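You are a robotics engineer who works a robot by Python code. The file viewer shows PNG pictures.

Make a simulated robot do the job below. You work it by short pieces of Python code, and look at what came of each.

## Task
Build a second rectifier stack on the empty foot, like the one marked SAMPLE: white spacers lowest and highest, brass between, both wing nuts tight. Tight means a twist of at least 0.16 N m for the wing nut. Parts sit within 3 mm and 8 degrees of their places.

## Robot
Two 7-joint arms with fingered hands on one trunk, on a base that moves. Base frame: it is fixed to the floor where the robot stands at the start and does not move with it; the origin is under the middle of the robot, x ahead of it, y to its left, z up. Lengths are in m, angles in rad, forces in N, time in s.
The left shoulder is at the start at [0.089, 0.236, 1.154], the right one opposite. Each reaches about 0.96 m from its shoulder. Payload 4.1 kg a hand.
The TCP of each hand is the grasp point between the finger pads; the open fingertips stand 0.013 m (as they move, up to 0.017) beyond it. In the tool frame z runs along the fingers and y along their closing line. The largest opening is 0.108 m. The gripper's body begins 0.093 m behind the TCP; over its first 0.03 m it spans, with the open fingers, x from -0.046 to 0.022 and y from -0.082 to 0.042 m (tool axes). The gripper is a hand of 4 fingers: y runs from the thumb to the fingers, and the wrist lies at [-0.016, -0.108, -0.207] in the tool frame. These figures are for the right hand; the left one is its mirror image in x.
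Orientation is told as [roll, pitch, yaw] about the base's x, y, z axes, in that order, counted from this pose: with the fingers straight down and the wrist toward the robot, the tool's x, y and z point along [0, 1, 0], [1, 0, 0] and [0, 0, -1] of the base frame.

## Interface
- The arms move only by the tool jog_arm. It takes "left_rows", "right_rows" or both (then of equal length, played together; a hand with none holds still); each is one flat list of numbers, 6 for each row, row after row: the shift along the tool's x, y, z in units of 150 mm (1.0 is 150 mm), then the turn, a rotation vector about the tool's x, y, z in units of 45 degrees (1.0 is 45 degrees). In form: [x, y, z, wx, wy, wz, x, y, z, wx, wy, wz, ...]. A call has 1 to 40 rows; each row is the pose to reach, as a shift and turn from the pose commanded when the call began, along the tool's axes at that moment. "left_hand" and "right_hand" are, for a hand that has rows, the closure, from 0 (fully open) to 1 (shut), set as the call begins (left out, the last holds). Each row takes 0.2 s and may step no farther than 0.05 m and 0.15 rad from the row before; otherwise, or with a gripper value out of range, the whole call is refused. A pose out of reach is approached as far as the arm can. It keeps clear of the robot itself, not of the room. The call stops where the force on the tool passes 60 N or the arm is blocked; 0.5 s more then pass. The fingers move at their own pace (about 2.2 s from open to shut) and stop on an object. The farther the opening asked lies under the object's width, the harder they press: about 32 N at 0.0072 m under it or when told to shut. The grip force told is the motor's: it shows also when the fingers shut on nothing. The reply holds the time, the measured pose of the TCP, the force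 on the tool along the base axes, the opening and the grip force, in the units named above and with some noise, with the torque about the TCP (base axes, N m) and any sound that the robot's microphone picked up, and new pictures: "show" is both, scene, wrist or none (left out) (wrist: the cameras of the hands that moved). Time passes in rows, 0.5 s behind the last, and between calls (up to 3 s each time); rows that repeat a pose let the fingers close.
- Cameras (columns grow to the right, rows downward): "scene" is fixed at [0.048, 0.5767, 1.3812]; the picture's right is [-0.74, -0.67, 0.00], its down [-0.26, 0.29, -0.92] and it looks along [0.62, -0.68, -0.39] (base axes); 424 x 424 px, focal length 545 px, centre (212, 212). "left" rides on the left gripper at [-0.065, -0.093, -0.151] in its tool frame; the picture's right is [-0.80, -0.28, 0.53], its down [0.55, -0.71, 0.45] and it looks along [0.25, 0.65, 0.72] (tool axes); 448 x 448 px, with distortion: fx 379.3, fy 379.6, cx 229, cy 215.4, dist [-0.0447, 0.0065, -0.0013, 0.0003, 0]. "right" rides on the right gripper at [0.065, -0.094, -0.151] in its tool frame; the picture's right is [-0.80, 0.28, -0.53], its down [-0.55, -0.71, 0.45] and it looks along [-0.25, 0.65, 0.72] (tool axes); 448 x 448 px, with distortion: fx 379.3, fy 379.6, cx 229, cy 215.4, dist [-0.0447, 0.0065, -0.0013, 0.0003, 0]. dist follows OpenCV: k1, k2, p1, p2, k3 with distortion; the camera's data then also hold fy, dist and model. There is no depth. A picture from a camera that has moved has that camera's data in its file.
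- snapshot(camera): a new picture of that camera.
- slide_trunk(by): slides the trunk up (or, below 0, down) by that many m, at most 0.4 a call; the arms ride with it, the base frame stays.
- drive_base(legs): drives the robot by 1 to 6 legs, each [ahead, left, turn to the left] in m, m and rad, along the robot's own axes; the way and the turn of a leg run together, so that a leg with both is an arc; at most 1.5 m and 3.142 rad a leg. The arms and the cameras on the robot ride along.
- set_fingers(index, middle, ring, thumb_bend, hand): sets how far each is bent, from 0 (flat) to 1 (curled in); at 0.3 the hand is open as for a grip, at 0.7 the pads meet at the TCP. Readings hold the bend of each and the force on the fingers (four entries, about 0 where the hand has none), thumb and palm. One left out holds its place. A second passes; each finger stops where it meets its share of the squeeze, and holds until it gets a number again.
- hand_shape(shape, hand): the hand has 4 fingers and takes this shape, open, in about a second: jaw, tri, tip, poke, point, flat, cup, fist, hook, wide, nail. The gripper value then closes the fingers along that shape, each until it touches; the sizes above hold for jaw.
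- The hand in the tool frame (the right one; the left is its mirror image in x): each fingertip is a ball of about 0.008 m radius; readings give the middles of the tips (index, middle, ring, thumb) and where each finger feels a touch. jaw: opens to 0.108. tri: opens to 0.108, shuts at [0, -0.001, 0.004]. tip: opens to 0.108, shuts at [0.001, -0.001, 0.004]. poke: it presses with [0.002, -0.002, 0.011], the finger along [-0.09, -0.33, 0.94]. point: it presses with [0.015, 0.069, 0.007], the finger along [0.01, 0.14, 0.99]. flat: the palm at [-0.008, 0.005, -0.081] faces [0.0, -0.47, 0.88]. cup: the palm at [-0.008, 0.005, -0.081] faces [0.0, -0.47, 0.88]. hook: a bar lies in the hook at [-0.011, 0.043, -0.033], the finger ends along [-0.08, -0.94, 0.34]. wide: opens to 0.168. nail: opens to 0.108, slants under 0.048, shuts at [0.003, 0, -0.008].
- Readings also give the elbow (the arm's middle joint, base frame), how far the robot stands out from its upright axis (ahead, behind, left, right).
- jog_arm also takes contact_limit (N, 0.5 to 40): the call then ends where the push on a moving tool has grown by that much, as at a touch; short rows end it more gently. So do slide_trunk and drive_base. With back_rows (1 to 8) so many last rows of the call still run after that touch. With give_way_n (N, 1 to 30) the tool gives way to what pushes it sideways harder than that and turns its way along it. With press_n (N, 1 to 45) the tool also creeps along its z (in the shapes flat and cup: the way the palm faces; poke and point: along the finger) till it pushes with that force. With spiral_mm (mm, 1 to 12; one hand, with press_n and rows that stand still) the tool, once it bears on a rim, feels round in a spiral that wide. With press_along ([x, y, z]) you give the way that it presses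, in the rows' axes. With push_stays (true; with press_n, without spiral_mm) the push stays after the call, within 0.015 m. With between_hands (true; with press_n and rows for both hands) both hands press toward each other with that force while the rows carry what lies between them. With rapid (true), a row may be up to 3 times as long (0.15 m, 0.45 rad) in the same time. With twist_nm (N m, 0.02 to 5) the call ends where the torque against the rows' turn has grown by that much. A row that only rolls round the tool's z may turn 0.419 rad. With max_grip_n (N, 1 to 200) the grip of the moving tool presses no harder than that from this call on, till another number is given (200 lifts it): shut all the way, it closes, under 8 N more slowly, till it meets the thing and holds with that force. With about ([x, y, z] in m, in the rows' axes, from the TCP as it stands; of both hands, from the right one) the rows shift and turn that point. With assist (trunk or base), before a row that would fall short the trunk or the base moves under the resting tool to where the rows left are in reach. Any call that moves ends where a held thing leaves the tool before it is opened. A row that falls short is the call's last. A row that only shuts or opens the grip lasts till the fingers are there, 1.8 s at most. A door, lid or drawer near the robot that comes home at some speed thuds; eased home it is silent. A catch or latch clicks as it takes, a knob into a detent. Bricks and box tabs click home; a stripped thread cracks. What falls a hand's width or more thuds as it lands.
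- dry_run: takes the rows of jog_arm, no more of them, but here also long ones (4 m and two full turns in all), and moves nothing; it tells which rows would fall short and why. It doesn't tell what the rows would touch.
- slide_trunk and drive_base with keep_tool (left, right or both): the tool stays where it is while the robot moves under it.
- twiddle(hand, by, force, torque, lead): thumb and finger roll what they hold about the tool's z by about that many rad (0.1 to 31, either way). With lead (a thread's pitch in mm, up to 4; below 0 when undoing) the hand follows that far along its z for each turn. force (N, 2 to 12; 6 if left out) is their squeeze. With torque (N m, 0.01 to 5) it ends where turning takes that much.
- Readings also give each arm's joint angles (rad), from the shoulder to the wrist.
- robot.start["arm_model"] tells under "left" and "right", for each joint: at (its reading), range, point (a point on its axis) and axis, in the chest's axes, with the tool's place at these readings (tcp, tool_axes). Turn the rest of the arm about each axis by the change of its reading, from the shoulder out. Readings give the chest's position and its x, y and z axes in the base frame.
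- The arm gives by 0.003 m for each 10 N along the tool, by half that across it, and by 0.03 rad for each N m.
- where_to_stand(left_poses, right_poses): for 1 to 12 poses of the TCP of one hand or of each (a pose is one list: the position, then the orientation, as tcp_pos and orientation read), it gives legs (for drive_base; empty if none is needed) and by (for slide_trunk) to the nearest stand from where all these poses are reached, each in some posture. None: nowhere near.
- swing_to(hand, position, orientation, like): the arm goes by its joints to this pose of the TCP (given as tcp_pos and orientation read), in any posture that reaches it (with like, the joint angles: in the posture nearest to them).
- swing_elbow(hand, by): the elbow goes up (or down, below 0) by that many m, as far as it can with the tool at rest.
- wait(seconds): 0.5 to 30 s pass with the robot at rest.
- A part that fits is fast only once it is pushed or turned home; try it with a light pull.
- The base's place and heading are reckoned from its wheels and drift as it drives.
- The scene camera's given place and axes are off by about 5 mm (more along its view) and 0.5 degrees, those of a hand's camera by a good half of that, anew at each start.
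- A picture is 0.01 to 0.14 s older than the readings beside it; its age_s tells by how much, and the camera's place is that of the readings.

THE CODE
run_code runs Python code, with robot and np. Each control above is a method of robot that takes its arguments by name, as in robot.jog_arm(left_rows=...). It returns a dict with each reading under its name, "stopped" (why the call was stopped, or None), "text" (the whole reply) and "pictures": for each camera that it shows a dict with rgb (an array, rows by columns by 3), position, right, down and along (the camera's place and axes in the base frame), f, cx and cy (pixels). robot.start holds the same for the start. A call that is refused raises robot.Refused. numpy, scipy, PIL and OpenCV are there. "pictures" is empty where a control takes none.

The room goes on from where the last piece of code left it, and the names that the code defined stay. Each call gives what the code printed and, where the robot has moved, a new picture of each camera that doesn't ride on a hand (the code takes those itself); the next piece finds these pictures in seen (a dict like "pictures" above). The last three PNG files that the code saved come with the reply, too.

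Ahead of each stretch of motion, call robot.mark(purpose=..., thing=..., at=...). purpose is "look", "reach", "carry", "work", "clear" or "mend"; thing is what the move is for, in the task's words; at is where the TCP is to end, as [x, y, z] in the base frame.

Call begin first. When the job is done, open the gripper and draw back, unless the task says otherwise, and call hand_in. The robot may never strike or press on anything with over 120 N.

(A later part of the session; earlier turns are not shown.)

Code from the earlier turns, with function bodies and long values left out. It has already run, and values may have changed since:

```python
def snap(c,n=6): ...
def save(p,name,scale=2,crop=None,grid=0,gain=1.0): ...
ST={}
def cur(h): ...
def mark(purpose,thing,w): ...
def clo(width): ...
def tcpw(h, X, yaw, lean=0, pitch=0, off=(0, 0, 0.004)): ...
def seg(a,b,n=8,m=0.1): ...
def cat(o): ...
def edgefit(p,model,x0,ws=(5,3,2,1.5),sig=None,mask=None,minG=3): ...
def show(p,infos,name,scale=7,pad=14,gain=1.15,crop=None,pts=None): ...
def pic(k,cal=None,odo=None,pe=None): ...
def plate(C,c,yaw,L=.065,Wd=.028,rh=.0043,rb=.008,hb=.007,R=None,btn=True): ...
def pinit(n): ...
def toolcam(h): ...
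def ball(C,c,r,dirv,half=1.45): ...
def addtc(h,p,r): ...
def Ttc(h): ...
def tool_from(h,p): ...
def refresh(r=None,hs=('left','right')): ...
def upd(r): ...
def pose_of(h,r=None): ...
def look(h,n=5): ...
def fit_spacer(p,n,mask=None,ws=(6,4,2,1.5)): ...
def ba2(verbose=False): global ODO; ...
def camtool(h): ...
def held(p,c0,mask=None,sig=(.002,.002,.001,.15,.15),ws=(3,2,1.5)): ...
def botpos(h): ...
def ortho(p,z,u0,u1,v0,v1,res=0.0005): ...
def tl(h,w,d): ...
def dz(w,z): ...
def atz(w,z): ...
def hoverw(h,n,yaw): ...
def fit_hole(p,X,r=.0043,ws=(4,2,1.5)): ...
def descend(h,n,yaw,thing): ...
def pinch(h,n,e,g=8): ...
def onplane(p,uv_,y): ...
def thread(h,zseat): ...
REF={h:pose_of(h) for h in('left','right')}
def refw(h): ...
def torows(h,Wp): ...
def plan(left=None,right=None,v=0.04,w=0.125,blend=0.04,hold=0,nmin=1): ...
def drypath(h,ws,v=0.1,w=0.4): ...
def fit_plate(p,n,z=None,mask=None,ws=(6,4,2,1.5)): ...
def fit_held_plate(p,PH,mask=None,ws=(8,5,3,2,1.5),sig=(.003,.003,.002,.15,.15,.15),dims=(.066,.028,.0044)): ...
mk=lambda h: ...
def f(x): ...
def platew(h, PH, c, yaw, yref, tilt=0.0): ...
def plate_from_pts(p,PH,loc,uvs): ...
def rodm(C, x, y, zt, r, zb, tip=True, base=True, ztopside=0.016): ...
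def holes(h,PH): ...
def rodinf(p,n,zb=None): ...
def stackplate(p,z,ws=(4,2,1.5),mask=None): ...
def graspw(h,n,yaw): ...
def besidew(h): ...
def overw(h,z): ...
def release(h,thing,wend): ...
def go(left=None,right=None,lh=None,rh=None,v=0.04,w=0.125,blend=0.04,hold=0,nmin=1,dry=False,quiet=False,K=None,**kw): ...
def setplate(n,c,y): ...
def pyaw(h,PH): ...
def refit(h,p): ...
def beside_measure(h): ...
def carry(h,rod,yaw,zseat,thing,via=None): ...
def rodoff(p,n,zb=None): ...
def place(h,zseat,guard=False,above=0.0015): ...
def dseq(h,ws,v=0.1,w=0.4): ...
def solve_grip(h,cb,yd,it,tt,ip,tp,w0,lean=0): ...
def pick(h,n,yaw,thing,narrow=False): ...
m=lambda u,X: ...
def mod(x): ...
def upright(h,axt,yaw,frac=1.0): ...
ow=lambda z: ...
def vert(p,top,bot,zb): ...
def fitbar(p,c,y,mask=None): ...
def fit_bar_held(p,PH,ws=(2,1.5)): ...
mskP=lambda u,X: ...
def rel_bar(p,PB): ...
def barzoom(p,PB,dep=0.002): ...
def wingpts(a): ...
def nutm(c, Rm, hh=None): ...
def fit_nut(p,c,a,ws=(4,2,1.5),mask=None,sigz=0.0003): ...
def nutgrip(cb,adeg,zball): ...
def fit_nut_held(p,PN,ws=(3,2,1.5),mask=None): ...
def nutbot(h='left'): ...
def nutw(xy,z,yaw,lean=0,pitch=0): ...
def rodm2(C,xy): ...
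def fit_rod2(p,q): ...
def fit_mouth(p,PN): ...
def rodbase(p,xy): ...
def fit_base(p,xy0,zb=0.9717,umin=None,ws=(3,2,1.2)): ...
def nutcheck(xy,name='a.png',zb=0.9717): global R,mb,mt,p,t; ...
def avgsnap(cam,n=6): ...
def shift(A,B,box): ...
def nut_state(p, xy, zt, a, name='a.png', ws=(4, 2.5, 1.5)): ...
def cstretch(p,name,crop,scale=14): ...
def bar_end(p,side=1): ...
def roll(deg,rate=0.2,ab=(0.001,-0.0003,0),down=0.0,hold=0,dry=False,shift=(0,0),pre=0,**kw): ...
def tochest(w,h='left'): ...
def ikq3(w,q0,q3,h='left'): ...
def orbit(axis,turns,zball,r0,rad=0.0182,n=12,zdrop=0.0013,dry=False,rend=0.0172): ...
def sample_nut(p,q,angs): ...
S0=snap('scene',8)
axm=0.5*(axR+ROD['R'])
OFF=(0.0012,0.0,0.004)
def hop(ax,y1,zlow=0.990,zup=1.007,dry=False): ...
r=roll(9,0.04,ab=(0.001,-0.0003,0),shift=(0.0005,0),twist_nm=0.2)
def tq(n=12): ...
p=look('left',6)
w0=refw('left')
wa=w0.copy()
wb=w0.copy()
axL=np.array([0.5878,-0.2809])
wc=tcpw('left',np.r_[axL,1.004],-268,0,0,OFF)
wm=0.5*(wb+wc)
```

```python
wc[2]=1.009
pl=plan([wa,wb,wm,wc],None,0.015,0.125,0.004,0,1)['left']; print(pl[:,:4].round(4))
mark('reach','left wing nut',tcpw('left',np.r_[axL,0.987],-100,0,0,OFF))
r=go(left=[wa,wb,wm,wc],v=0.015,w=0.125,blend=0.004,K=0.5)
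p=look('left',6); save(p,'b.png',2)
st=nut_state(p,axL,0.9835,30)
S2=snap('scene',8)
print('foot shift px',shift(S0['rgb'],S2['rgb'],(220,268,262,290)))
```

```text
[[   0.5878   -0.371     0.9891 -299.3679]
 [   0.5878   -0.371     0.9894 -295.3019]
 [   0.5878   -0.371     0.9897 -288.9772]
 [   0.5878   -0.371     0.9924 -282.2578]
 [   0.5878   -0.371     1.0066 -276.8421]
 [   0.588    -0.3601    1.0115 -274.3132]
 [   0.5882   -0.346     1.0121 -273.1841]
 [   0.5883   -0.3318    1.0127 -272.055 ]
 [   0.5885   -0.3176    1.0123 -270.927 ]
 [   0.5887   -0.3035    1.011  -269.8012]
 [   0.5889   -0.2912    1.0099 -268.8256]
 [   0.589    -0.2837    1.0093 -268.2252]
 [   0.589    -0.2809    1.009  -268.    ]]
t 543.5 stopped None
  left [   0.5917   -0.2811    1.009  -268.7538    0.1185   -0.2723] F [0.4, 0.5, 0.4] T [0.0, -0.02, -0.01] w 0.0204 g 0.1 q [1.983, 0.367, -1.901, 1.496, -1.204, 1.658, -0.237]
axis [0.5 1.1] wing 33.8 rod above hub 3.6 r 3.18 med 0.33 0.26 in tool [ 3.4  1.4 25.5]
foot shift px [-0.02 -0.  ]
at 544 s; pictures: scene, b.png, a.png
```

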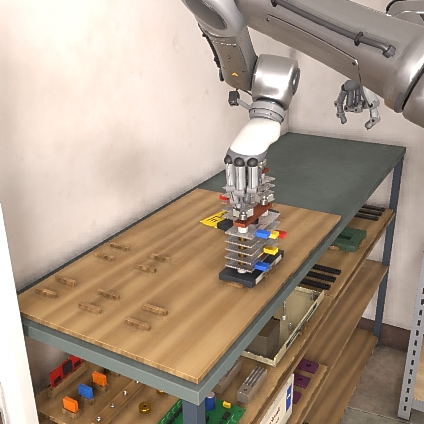

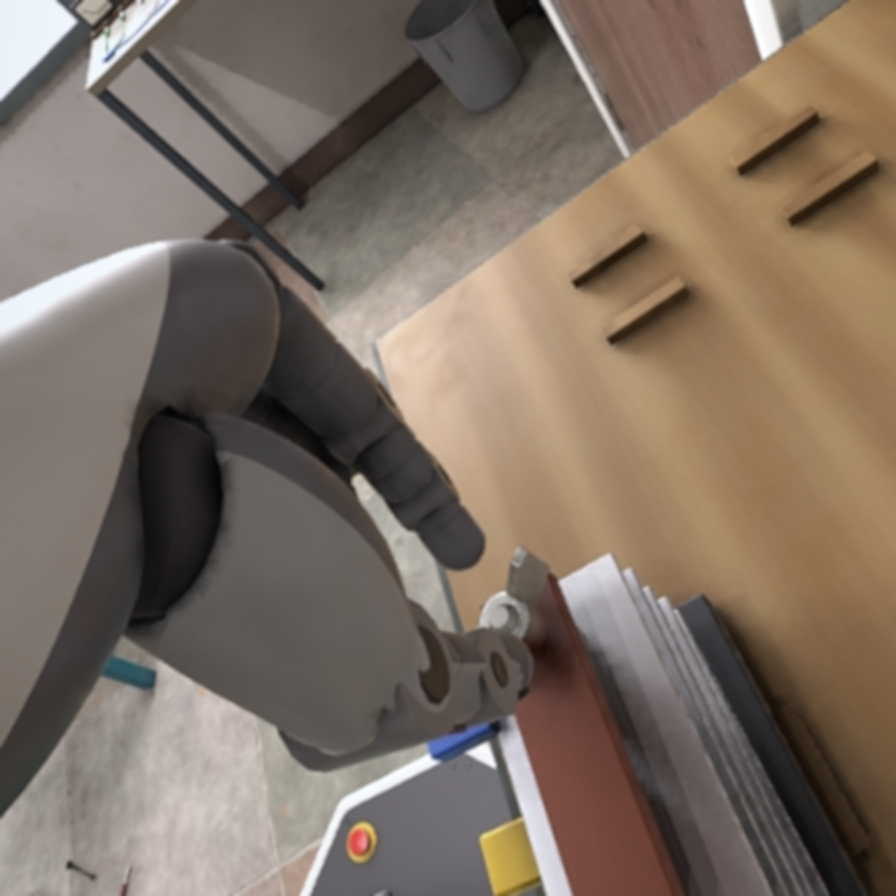

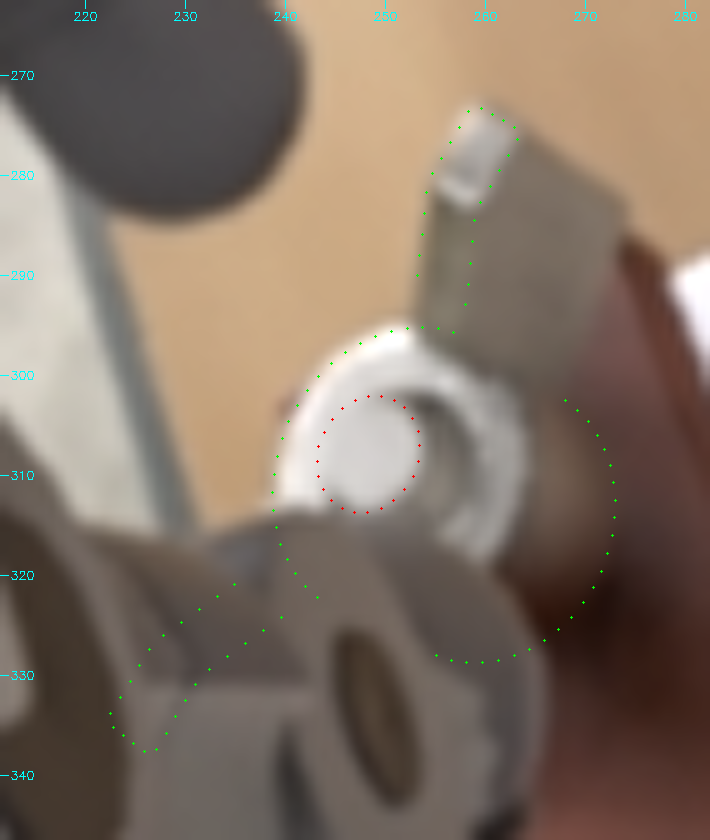

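```python
roll(-168,0.3,dry=True)
r=roll(-168,0.3,ab=(0.002,0.0005,0),left_hand=clo(0.044),max_grip_n=8)
print(r['left_fingertips'])
p=look('left',6); save(p,'b.png',2)
st=nut_state(p,axL,0.9835,33.8)
```

```text
15 every row is in reach
t 546.9 stopped None
  left [   0.5854   -0.2803    1.0089 -100.444    -0.1167   -0.0285] F [0.2, 0.5, -0.1] T [0.02, -0.01, 0.02] w 0.0394 g 0.0 q [1.88, 0.864, -2.096, 1.841, -0.403, 0.506, 1.806]
[0.0, 0.0, 0.1, 0.0, 0.0, 0.1] None [5.411, -2.094]
[[0.0002, 0.0284, 0.0052], [0.0088, -0.0045, -0.051], [0.0275, -0.0067, -0.0594], [0.0032, -0.0304, 0.0031]]
axis [ 0.7 -0.5] wing 33.9 rod above hub 3.39 r 2.83 med 0.45 0.24 in tool [ 3.2  0.5 25.4]
at 547 s; pictures: scene, b.png, a.png
```

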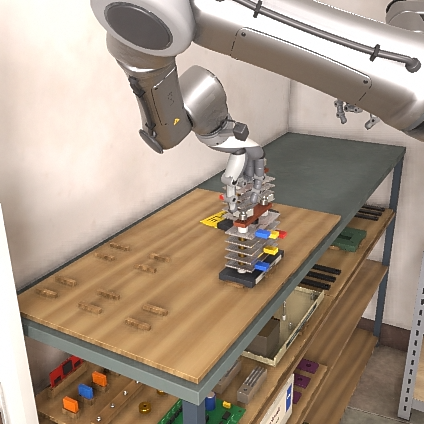

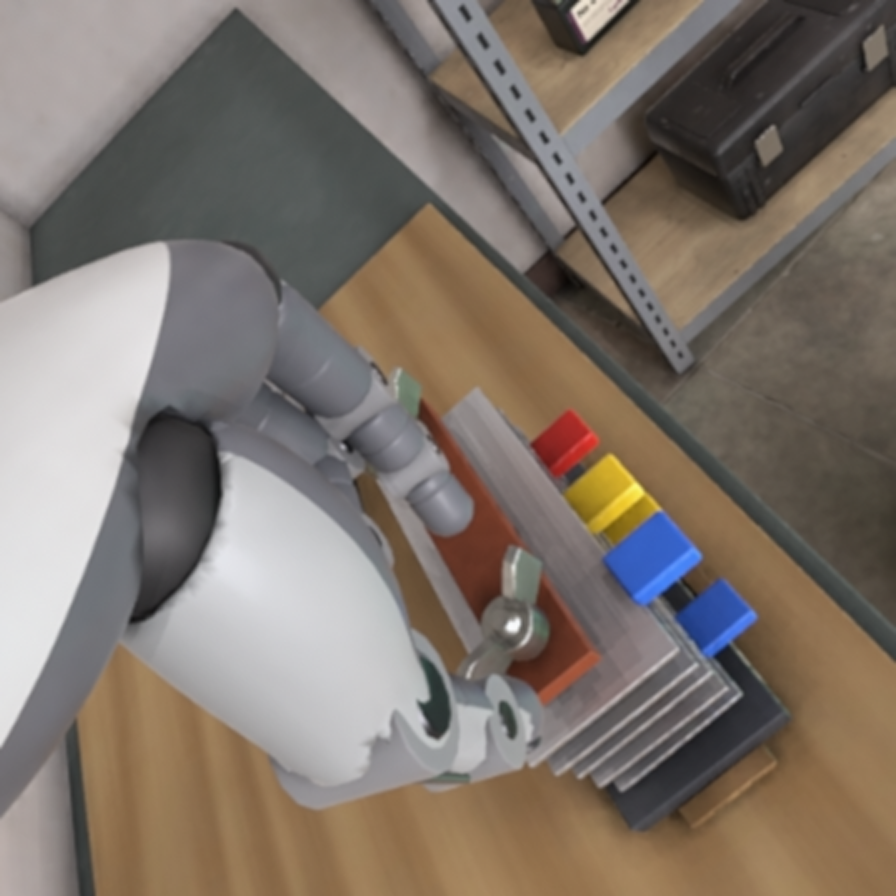

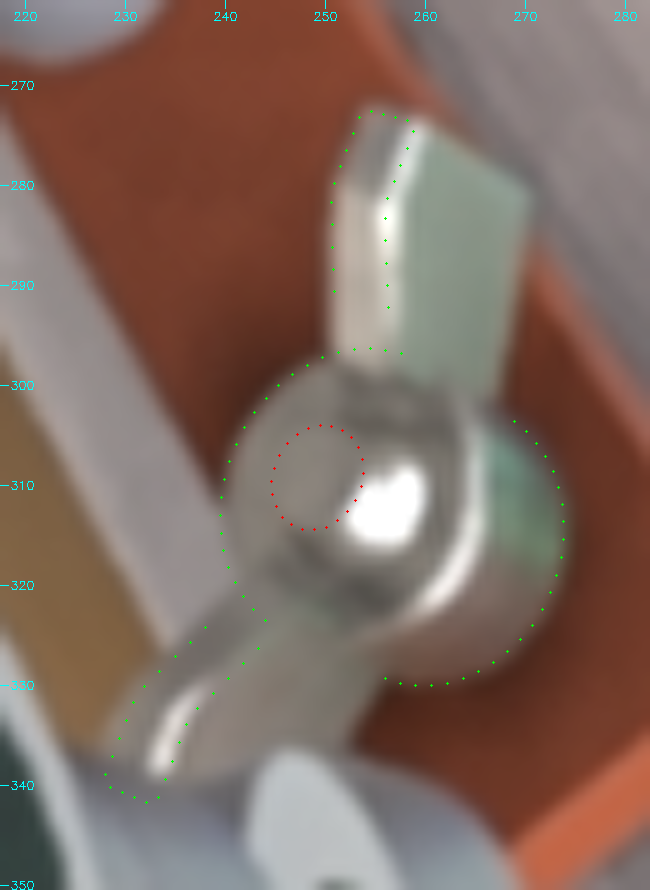

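```python
REF['left']=(p['tool'][0].copy(),p['tool'][1].copy()); print(refw('left'))
axL=st[0].copy(); it=np.array([0.0007,0.0292,0.0046]); ST['left_fingertips'][0]=list(it)
yw=refw('left')[3]; th=np.radians(yw)
wi=tcpw('left',np.r_[axL+0.0182*np.array([np.cos(th),np.sin(th)]),0.9872],yw,0,0,it); print(wi)
wj=wi.copy(); wj[2]=1.003
keep=REF['left']
W=[wj,wi]+[tcpw('left',np.r_[axL+0.0182*np.array([np.cos(th-k*np.pi/6),np.sin(th-k*np.pi/6)]),0.9872],yw,0,0,it) for k in range(1,13)]
r=robot.dry_run(left_rows=torows('left',np.array(W))); print(r['text'][:300])
```

```text
[   0.5854   -0.2803    1.0089 -100.444    -0.1167   -0.0285]
[   0.5898   -0.2704    0.9918 -100.444     0.        0.    ]
every row is in reach
left fingertips at the last pose, as now bent (base frame): [[0.638, -0.161, 0.987], [0.645, -0.128, 1.043], [0.663, -0.124, 1.052], [0.638, -0.102, 0.989]]
at 547 s; pictures: scene
```

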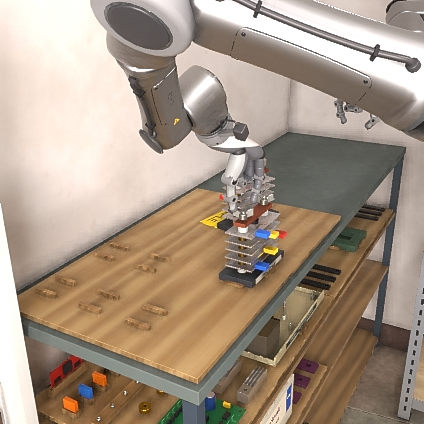

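```python
r=go(left=[wj,wi],v=0.01,blend=0.004,K=0.0)
print(r['left_finger forces'],r['left_fingertips'])
if not r['stopped'] and max(r['left_finger forces'])<1.5:
    mark('work','left wing nut',wi)
    ST['left_fingertips'][0]=list(it)
    r=orbit(axL,1.0,0.9872,0.0182,rad=0.0178,n=14,zdrop=0.0014)
p=look('left',6); save(p,'b.png',2)
st=nut_state(p,axL,0.9821,33.8+12)
```

```text
t 548.2 stopped None
  left [   0.5907   -0.2687    0.9928 -100.4751   -0.1151    0.0913] F [-0.2, -0.9, -0.1] T [0.01, 0.0, -0.01] w 0.0394 g 0.1 q [1.841, 0.873, -2.1, 1.829, -0.414, 0.506, 1.773]
[0.0, 0.0, 0.0, 0.0, 0.0, 0.1] [[0.0002, 0.0284, 0.0052], [0.0088, -0.0045, -0.051], [0.0275, -0.0067, -0.0594], [0.0032, -0.0304, 0.0031]]
t 551.4 stopped None
  left [   0.5909   -0.2691    0.9913 -100.4525   -0.2237    0.0255] F [0.8, 0.2, 1.1] T [0.01, 0.02, 0.07] w 0.0452 g 0.0 q [1.838, 0.871, -2.101, 1.831, -0.415, 0.497, 1.775]
[1.9, 0.1, 0.1, 0.0, 0.0, 0.0] [[-0.0035, 0.0308, 0.0033], None, None, None] [[0.0006, 0.033, 0.0057], [0.0088, -0.0045, -0.051], [0.0275, -0.0067, -0.0594], [0.0032, -0.0304, 0.0031]]
axis [ 0.5 -0.6] wing 49.2 rod above hub 5.92 r 3.51 med 0.48 0.18 in tool [ 0.5 13.   9.2]
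at 551 s; pictures: scene, b.png, a.png
```

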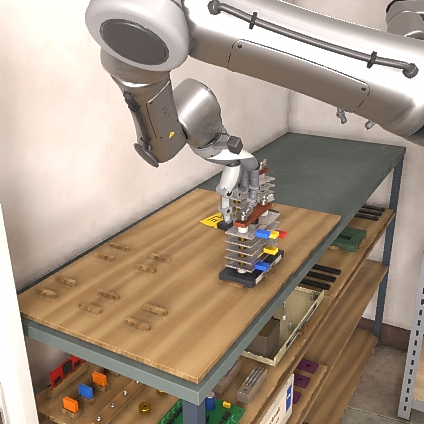

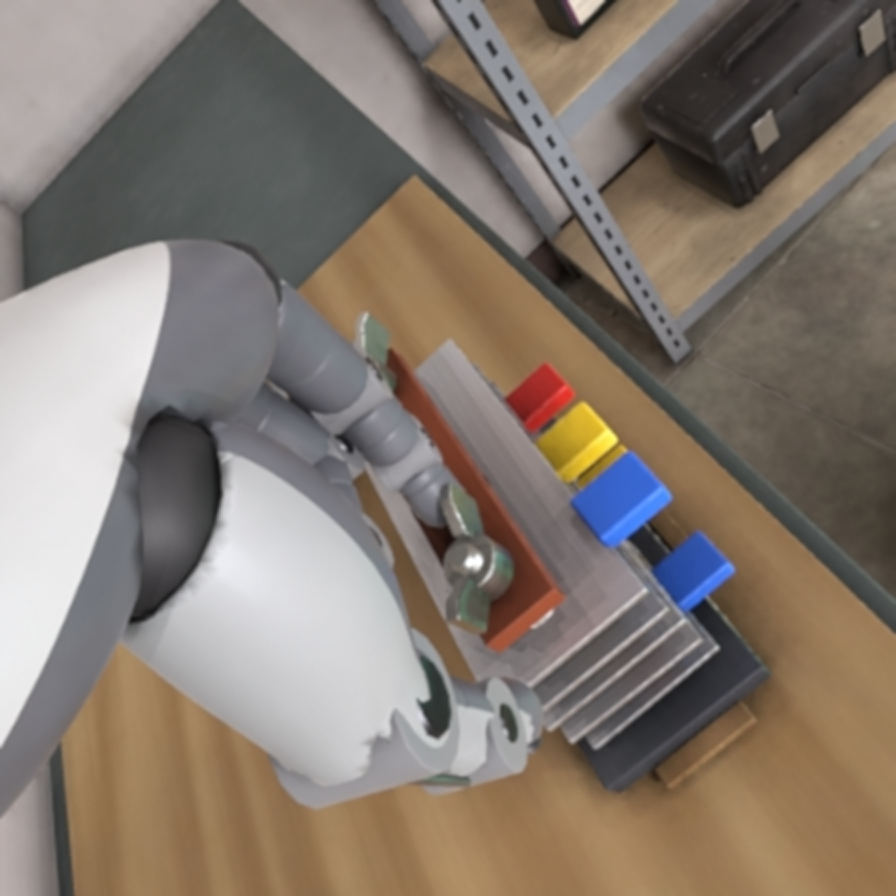

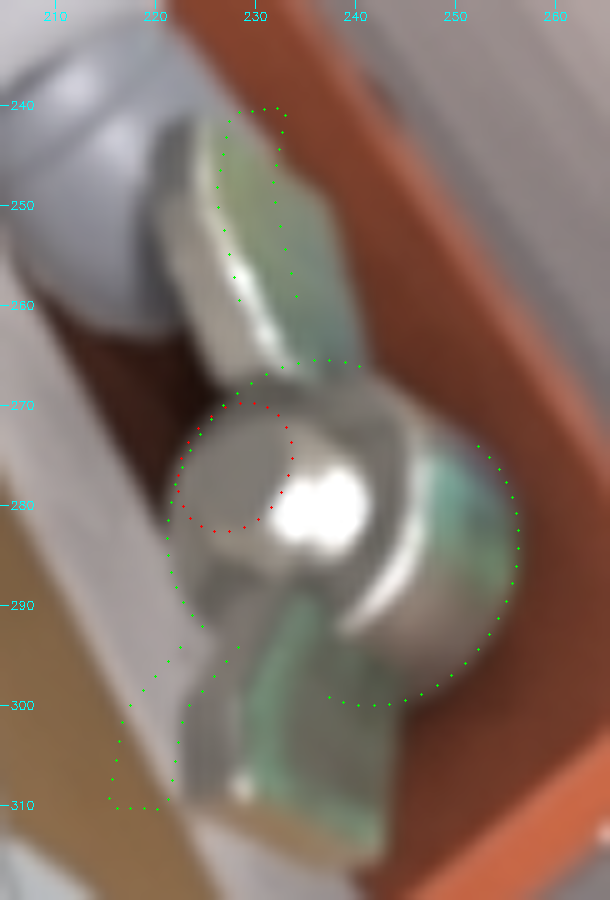

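```python
st=nut_state(p,axL,0.9821,60)
REF['left']=(p['tool'][0].copy(),p['tool'][1].copy())
axL2=st[0].copy()
wc=tcpw('left',np.r_[axL2,0.9855],-86,0,0,(0.001,-0.0002,0.004)); print(wc)
go(left=[wc],v=0.008,dry=True)
dseq('left',[wc]+[tcpw('left',np.r_[axL2,0.9855],y,0,0,OFF) for y in (-110,-150,-200,-260,-320,-400)],0.04,0.2);
```

```text
axis [ 0.7 -0.5] wing 63.2 rod above hub 5.95 r 3.5 med 0.41 0.19 in tool [ 0.6 12.9  9.2]
[  0.5882  -0.2822   0.9895 -86.       0.       0.    ]
5 rows every row is in reach
left 31 every row is in reach
at 551 s; pictures: scene, a.png
```

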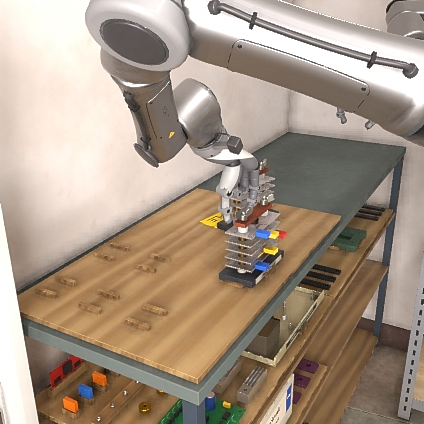

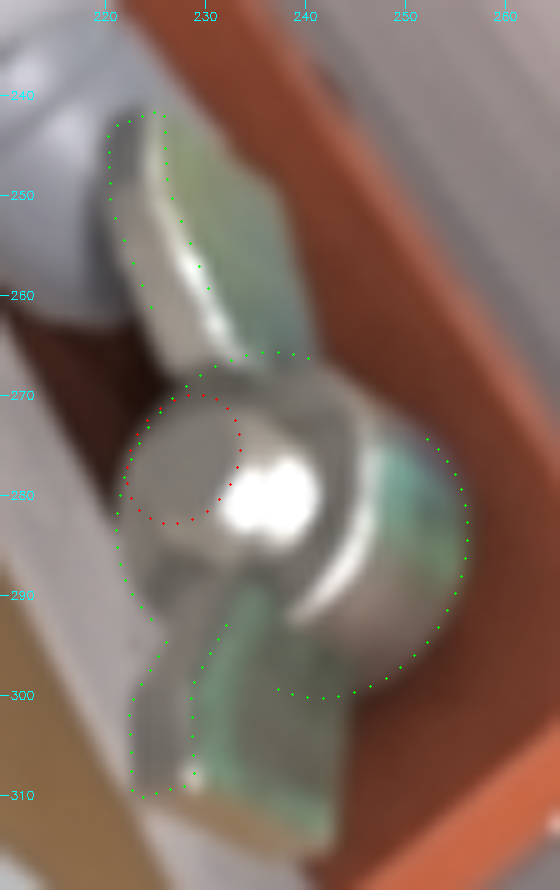

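```python
wc=tcpw('left',np.r_[axL2,0.9855],-82,0,0,(0.001,-0.0002,0.004))
rr=go(left=[wc],v=0.008,dry=True)
if 'every row' in rr['text']:
    r=go(left=[wc],v=0.008,K=0.2)
    p=look('left',6); save(p,'b.png',2)
    st=nut_state(p,axL,0.9821,63)
    roll(200,0.1,pre=2,dry=True)
```

```text
6 rows every row is in reach
t 552.9 stopped None
  left [  0.5896  -0.2818   0.9889 -82.3741   0.4341  -0.0665] F [-0.7, 0.8, -0.5] T [0.04, 0.03, 0.02] w 0.0429 g 0.1 q [1.943, 0.841, -2.229, 1.946, -0.377, 0.208, 2.039]
axis [1.5 0.7] wing 62.9 rod above hub 5.23 r 2.88 med 0.35 0.19 in tool [ 0.7 -1.   6.8]
39 left hand would fall short: row 35 (row 35: the arm would meet the robot's body; short by 0.0 m and 0.122 rad; another posture of the arm reaches the last pose; with assist the robot looks for a place from which the rows are in reach)
at 553 s; pictures: scene, b.png, a.png
```

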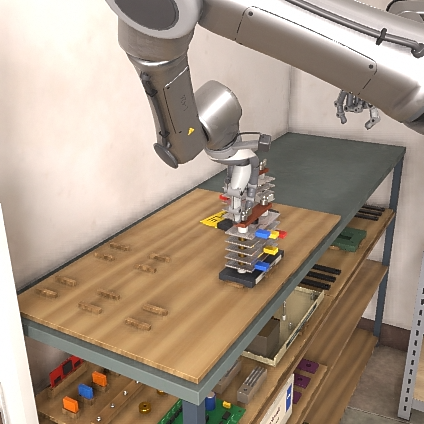

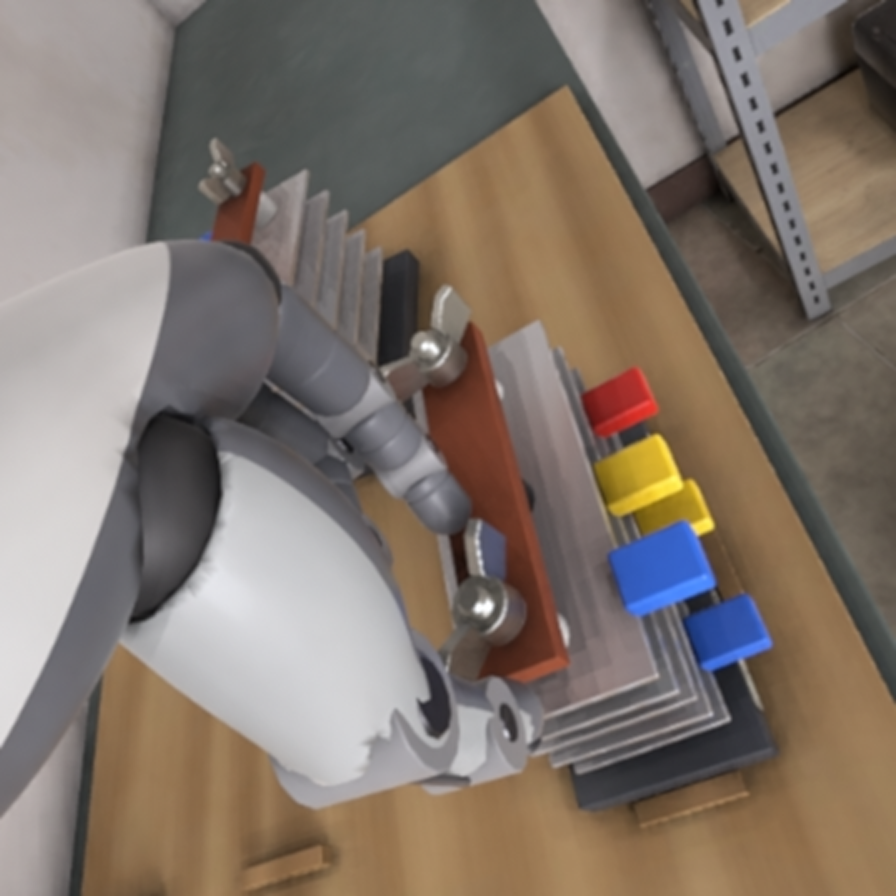

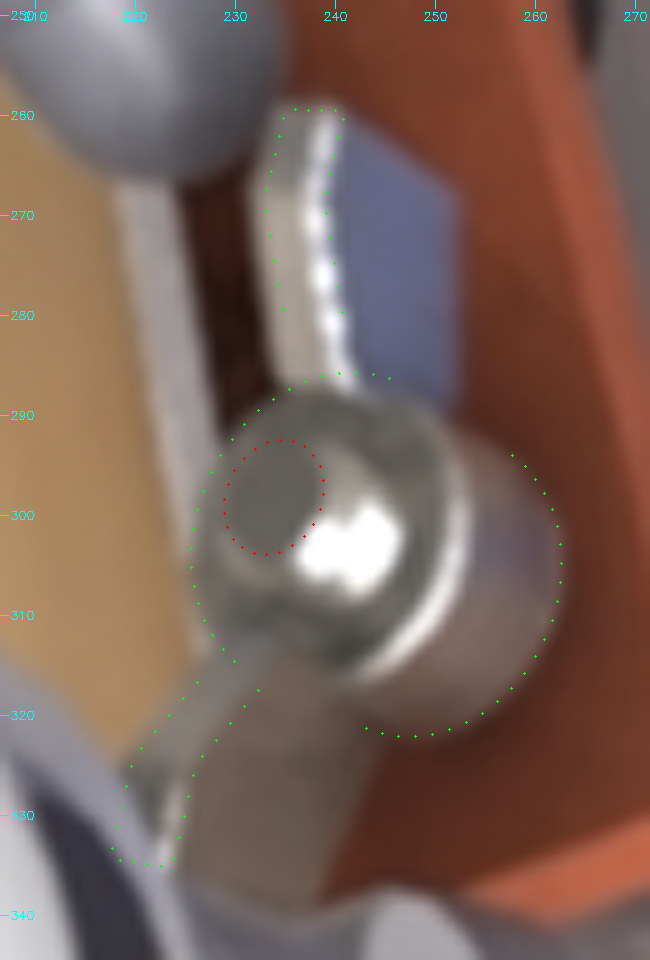

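```python
for deg,rate,pre in [(60,0.1,2),(120,0.1,2),(160,0.1,2),(200,0.12,2),(200,0.1,0),(240,0.14,2),(300,0.2,2)]:
    print(deg,rate,pre,end=' : '); rr=roll(deg,rate,pre=pre,dry=True)
print(rr['text']); print([k for k in rr])
```

```text
60 0.1 2 : 15 every row is in reach
120 0.1 2 : 25 every row is in reach
160 0.1 2 : 32 every row is in reach
200 0.12 2 : 34 left hand would fall short: row 30 (row 30: the arm would meet the robot's body; short by 0.001 m and 0.105 rad; another posture of the arm reaches the last pose; with assist the robot looks for a place from which the rows are in reach)
200 0.1 0 : 37 left hand would fall short: row 33 (row 33: the arm would meet the robot's body; short by 0.001 m and 0.122 rad; another posture of the arm reaches the last pose; with assist the robot looks for a place from which the rows are in reach)
240 0.14 2 : 35 left hand would fall short: row 26 (row 26: the arm would meet the robot's body; short by 0.0 m and 0.14 rad; another posture of the arm reaches the last pose; with assist the robot looks for a place from which the rows are in reach)
300 0.2 2 : 32 left hand would fall short: row 20 (row 20: the arm would meet the robot's body; short by 0.0 m and 0.087 rad; another posture of the arm reaches the last pose; with assist the robot looks for a place from which the rows are in reach)
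left hand would fall short: row 20 (row 20: the arm would meet the robot's body; short by 0.0 m and 0.087 rad; another posture of the arm reaches the last pose; with assist the robot looks for a place from which the rows are in reach)
left fingertips at the last pose, as now bent (base frame): [[0.665, -0.149, 0.984], [0.634, -0.135, 1.039], [0.634, -0.117, 1.048], [0.608, -0.137, 0.985]]
['stopped', 'text', 'left hand would fall short', 'left fingertips at the last pose, as now bent (base frame)', 'pictures']
at 553 s; pictures: scene
```

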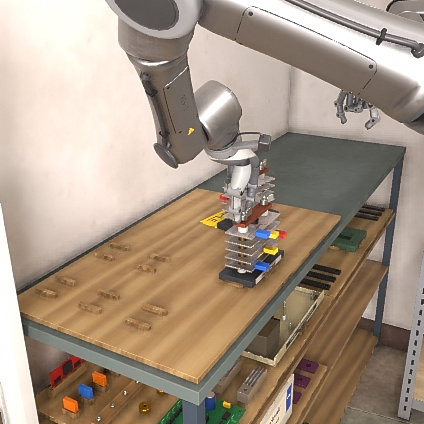

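```python
mark('work','left wing nut',wc)
r=roll(150,0.1,ab=(0.0009,-0.0004,0),pre=2,shift=(0,-0.0004),left_hand=clo(0.020),twist_nm=0.09,max_grip_n=8)
print(r['left_fingertips'])
p=look('left',6); save(p,'b.png',2)
st=nut_state(p,axL,0.9815,cur('left')[3]-31)
roll(150,0.1,dry=True);
```

```text
t 560.3 stopped None
  left [   0.5884   -0.2805    0.9894 -232.1927   -0.2223    0.2185] F [0.3, 0.8, -0.1] T [0.01, 0.0, 0.05] w 0.018 g 0.1 q [1.866, 0.365, -1.923, 1.318, -0.935, 1.702, 0.173]
[1.2, 0.1, 0.0, 0.0, 1.0, 0.0] [[-0.0043, 0.016, 0.0053], None, None, [0.0075, -0.0134, 0.003]] [3.142, -4.363]
[[0.0008, 0.0177, 0.005], [0.0089, -0.0046, -0.0532], [0.0274, -0.0074, -0.061], [0.0006, -0.0176, 0.0025]]
axis [-1.4  0.4] wing -259.1 rod above hub 5.59 r 2.8 med 0.47 0.22 in tool [1.3 0.3 7.9]
28 every row is in reach
at 560 s; pictures: scene, b.png, a.png
```

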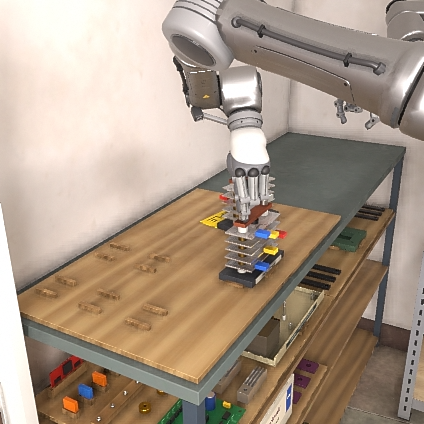

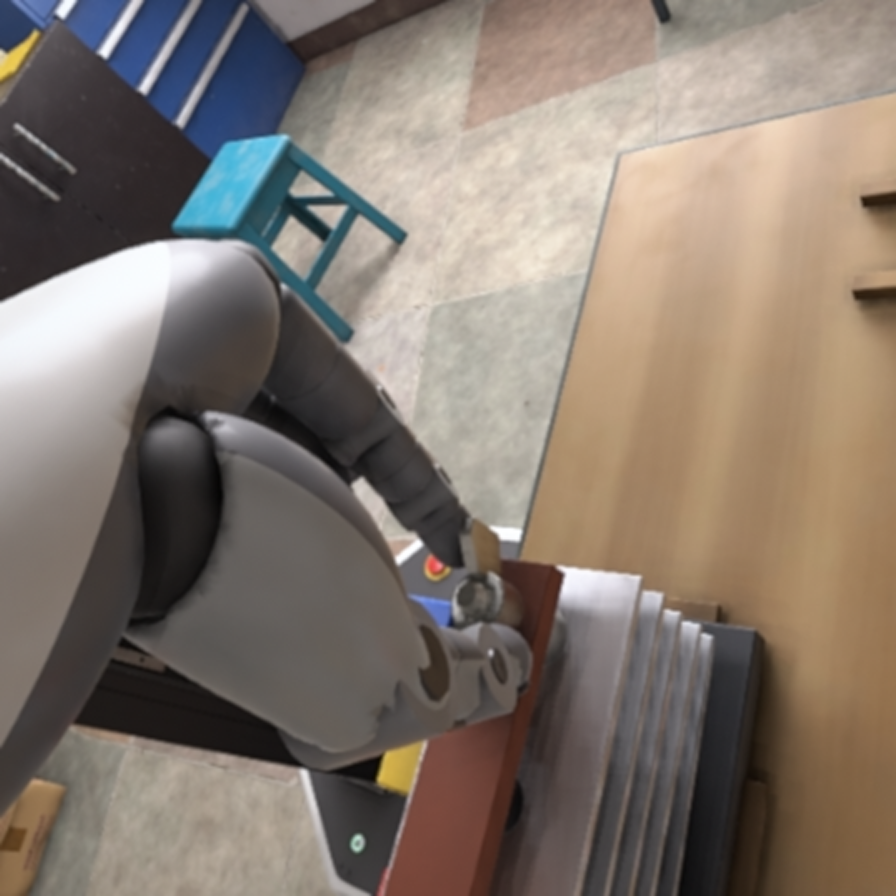

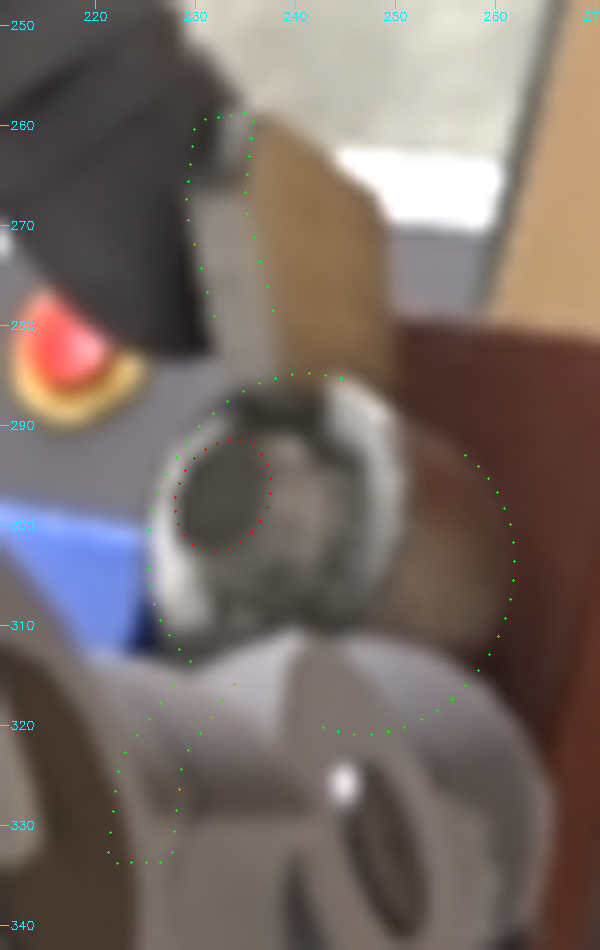

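```python
r=roll(150,0.09,ab=(0.001,-0.0001,0),twist_nm=0.08,max_grip_n=12)
print(r['left_fingertips'])
p=look('left',6); save(p,'b.png',2)
st=nut_state(p,axL,0.9812,cur('left')[3]-28)
```

```text
t 566.9 stopped None
  left [   0.588    -0.2824    0.9892 -382.2931    0.1745    0.1011] F [-0.2, 0.0, 1.3] T [0.0, 0.0, 0.03] w 0.018 g 0.7 q [2.04, 0.696, -1.948, 2.082, -2.112, 0.82, -1.41]
[0.9, 0.0, 0.1, 0.0, 1.5, 0.0] [[-0.0069, 0.0147, 0.0046], None, None, [0.0073, -0.0138, 0.0031]] [2.618, -6.283]
[[0.0008, 0.0177, 0.005], [0.0089, -0.0046, -0.0532], [0.0274, -0.0074, -0.061], [0.0, -0.0183, 0.0028]]
axis [0.1 0.7] wing -411.2 rod above hub 6.84 r 3.09 med 0.35 0.26 in tool [ 1.8 -0.1  8. ]
at 567 s; pictures: scene, b.png, a.png
```

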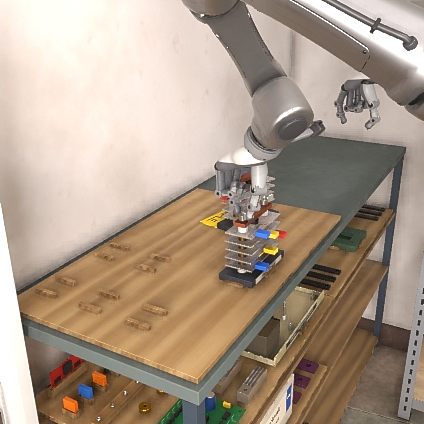

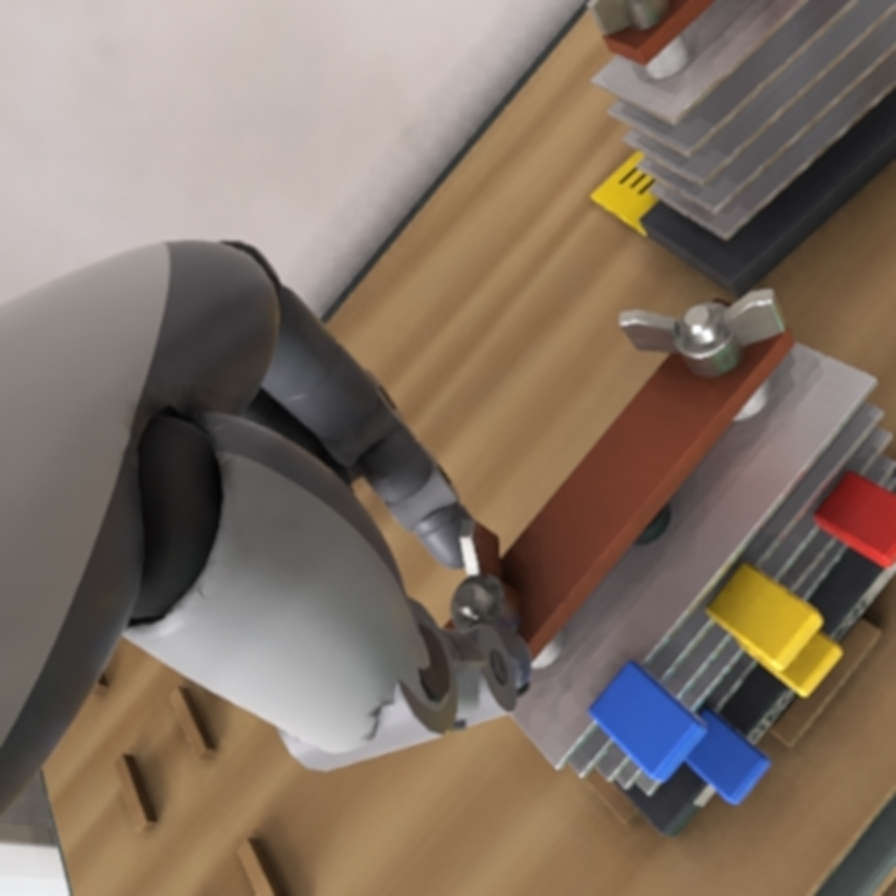

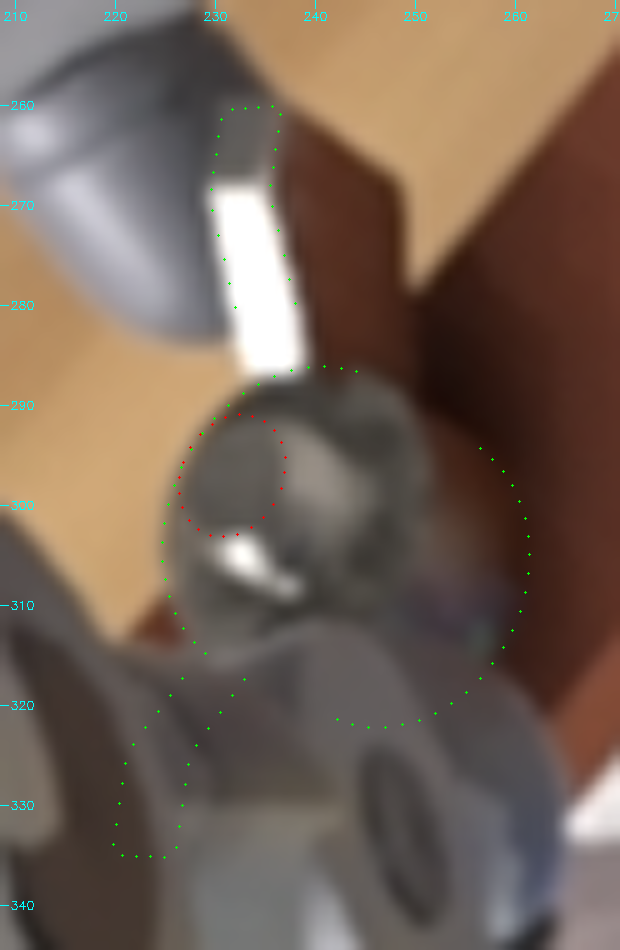

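```python
best=None
for d in (90,70,50,30):
    rr=roll(d,0.08,dry=True)
    if 'every row' in rr['text']: best=d; break
print(best)
if best:
    r=roll(best-5,0.08,ab=(0.001,-0.0001,0),twist_nm=0.08)
    print(r['left_fingertips'])
    p=look('left',6); save(p,'b.png',2)
    st=nut_state(p,axL,0.9812,cur('left')[3]-28)
```

```text
21 every row is in reach
90
t 570.3 stopped stopped in row 15 (left hand): the torque grew by the amount asked; the commanded pose is now the measured one
  left [   0.5862   -0.2807    0.988  -441.0994    0.2036   -0.1887] F [-0.3, 0.2, -0.2] T [-0.01, 0.02, 0.03] w 0.0184 g 0.5 q [2.307, 0.494, -2.477, 1.857, -2.255, -0.349, -1.953]
[1.1, 0.1, 0.1, 0.1, 2.4, 0.0] [[-0.0051, 0.016, 0.0054], None, None, [0.0065, -0.0148, 0.0036]] [1.571, -6.283]
[[0.0004, 0.0188, 0.0049], [0.0089, -0.0046, -0.0532], [0.0274, -0.0074, -0.061], [0.0, -0.0183, 0.0028]]
axis [-1.7  1.3] wing -467.1 rod above hub 6.88 r 3.1 med 0.41 0.28 in tool [ 0.8 -0.5  6.8]
at 570 s; pictures: scene, b.png, a.png
```

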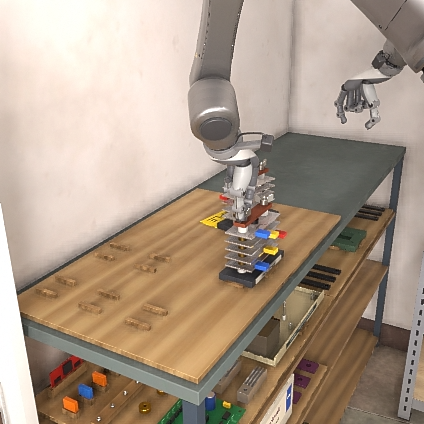

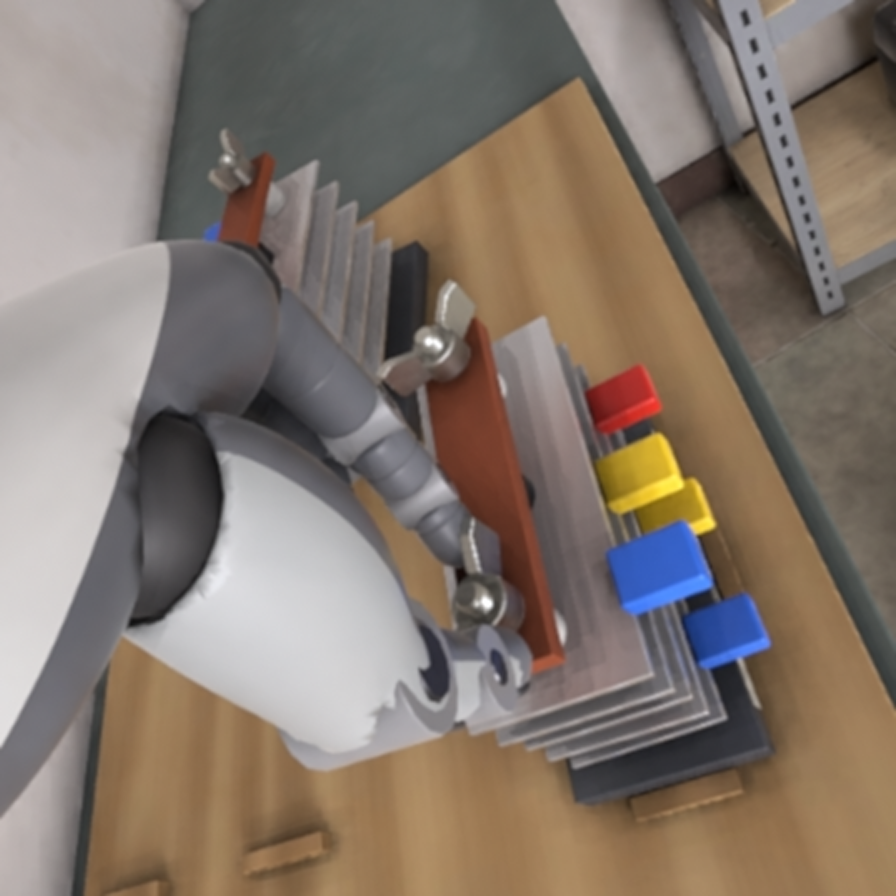

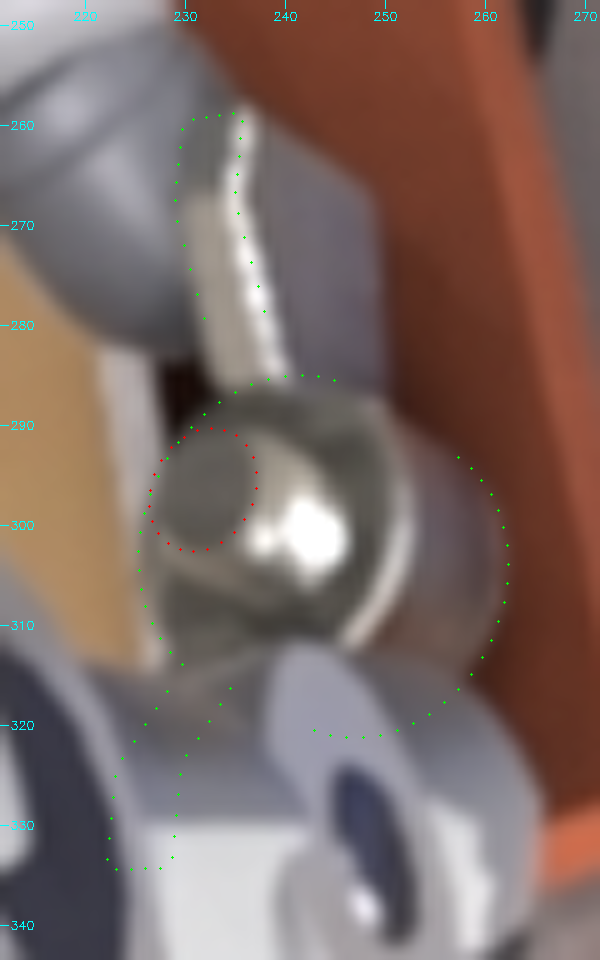

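```python
rr=roll(14,0.04,dry=True)
if 'every row' in rr['text']:
    r=roll(13,0.04,ab=(0.0009,-0.0002,0),shift=(-0.0001,0),twist_nm=0.24)
    print(r['left_fingertips'],r['left_width'])
    p=look('left',6); save(p,'b.png',2)
    st=nut_state(p,axL,0.9812,cur('left')[3]-24)
```

```text
7 every row is in reach
t 572.7 stopped None
  left [   0.5875   -0.2811    0.989  -453.7886    0.2442    0.1674] F [-1.9, 0.6, 0.6] T [-0.01, 0.05, 0.31] w 0.0185 g 0.3 q [2.297, 0.461, -2.489, 1.792, -2.393, -0.513, -1.984]
[6.8, 0.1, 0.0, 0.0, 9.5, 0.0] [[-0.0032, 0.0177, 0.0054], None, None, [0.0053, -0.0162, 0.0029]] [1.222, -6.283]
[[0.0005, 0.0201, 0.0058], [0.0089, -0.0046, -0.0532], [0.0274, -0.0074, -0.061], [0.0, -0.0183, 0.0028]] 0.0185
axis [ 0.5 -0.3] wing -477.3 rod above hub 6.81 r 3.17 med 0.34 0.3 in tool [1.5 0.5 7.8]
at 573 s; pictures: scene, b.png, a.png
```

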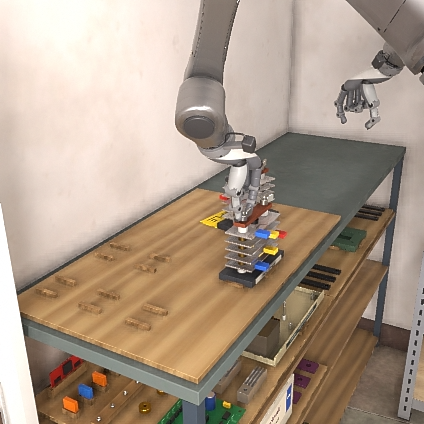

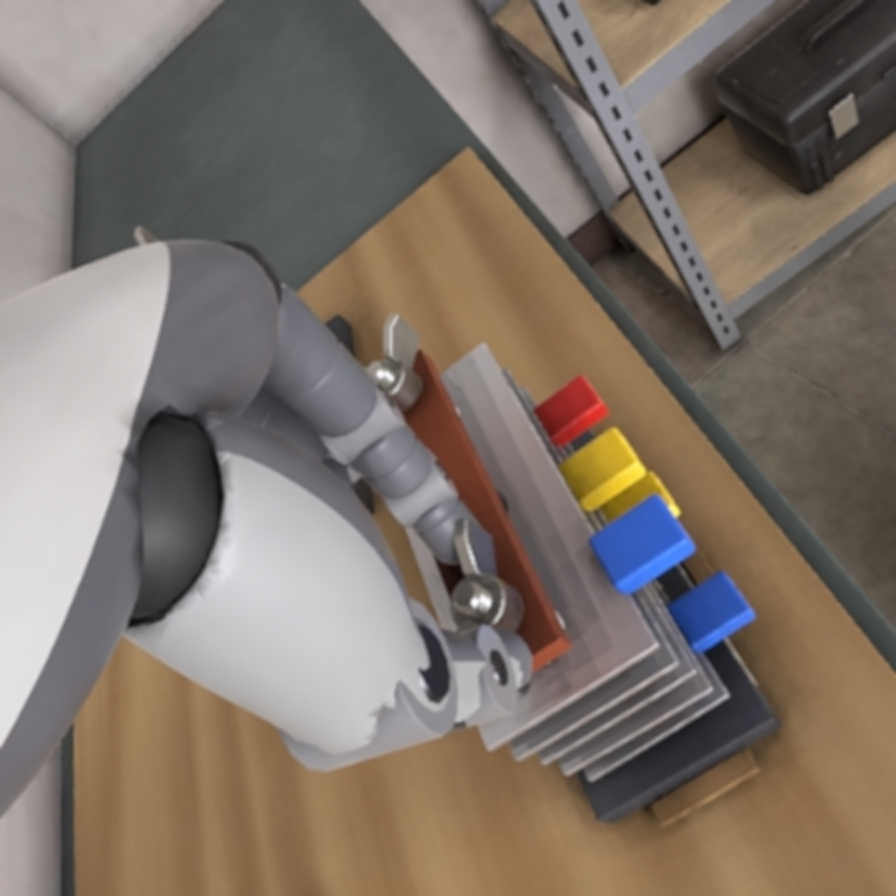

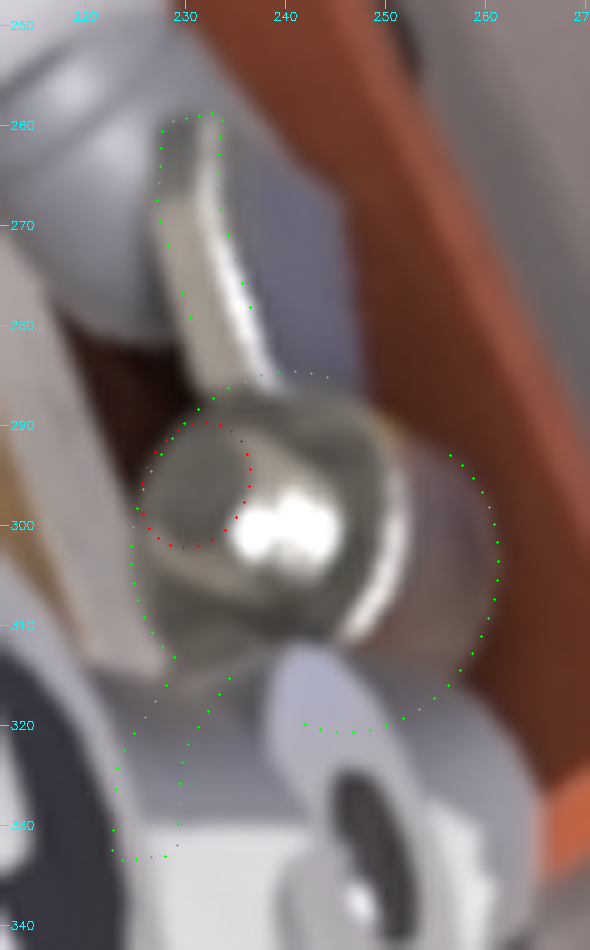

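```python
w0=refw('left')
wa=w0.copy(); wa[3]+=15; wa[2]+=0.001
wb=w0.copy(); wb[3]+=18; wb[2]=1.010
axR2=np.array([0.5870,-0.3704])
wc=tcpw('left',np.r_[axR2,1.004],-459,0,0,OFF)
wm=0.5*(wb+wc); wm[2]=1.012
go(left=[wa,wb,wm,wc],v=0.015,w=0.125,blend=0.004,dry=True)
dseq('left',[wa,wb,wm,wc]+[tcpw('left',np.r_[axR2,0.985],y,0,0,OFF) for y in (-459,-475,-495)],0.015,0.1);
```

```text
12 rows every row is in reach
left 19 every row is in reach
at 573 s; pictures: scene
```

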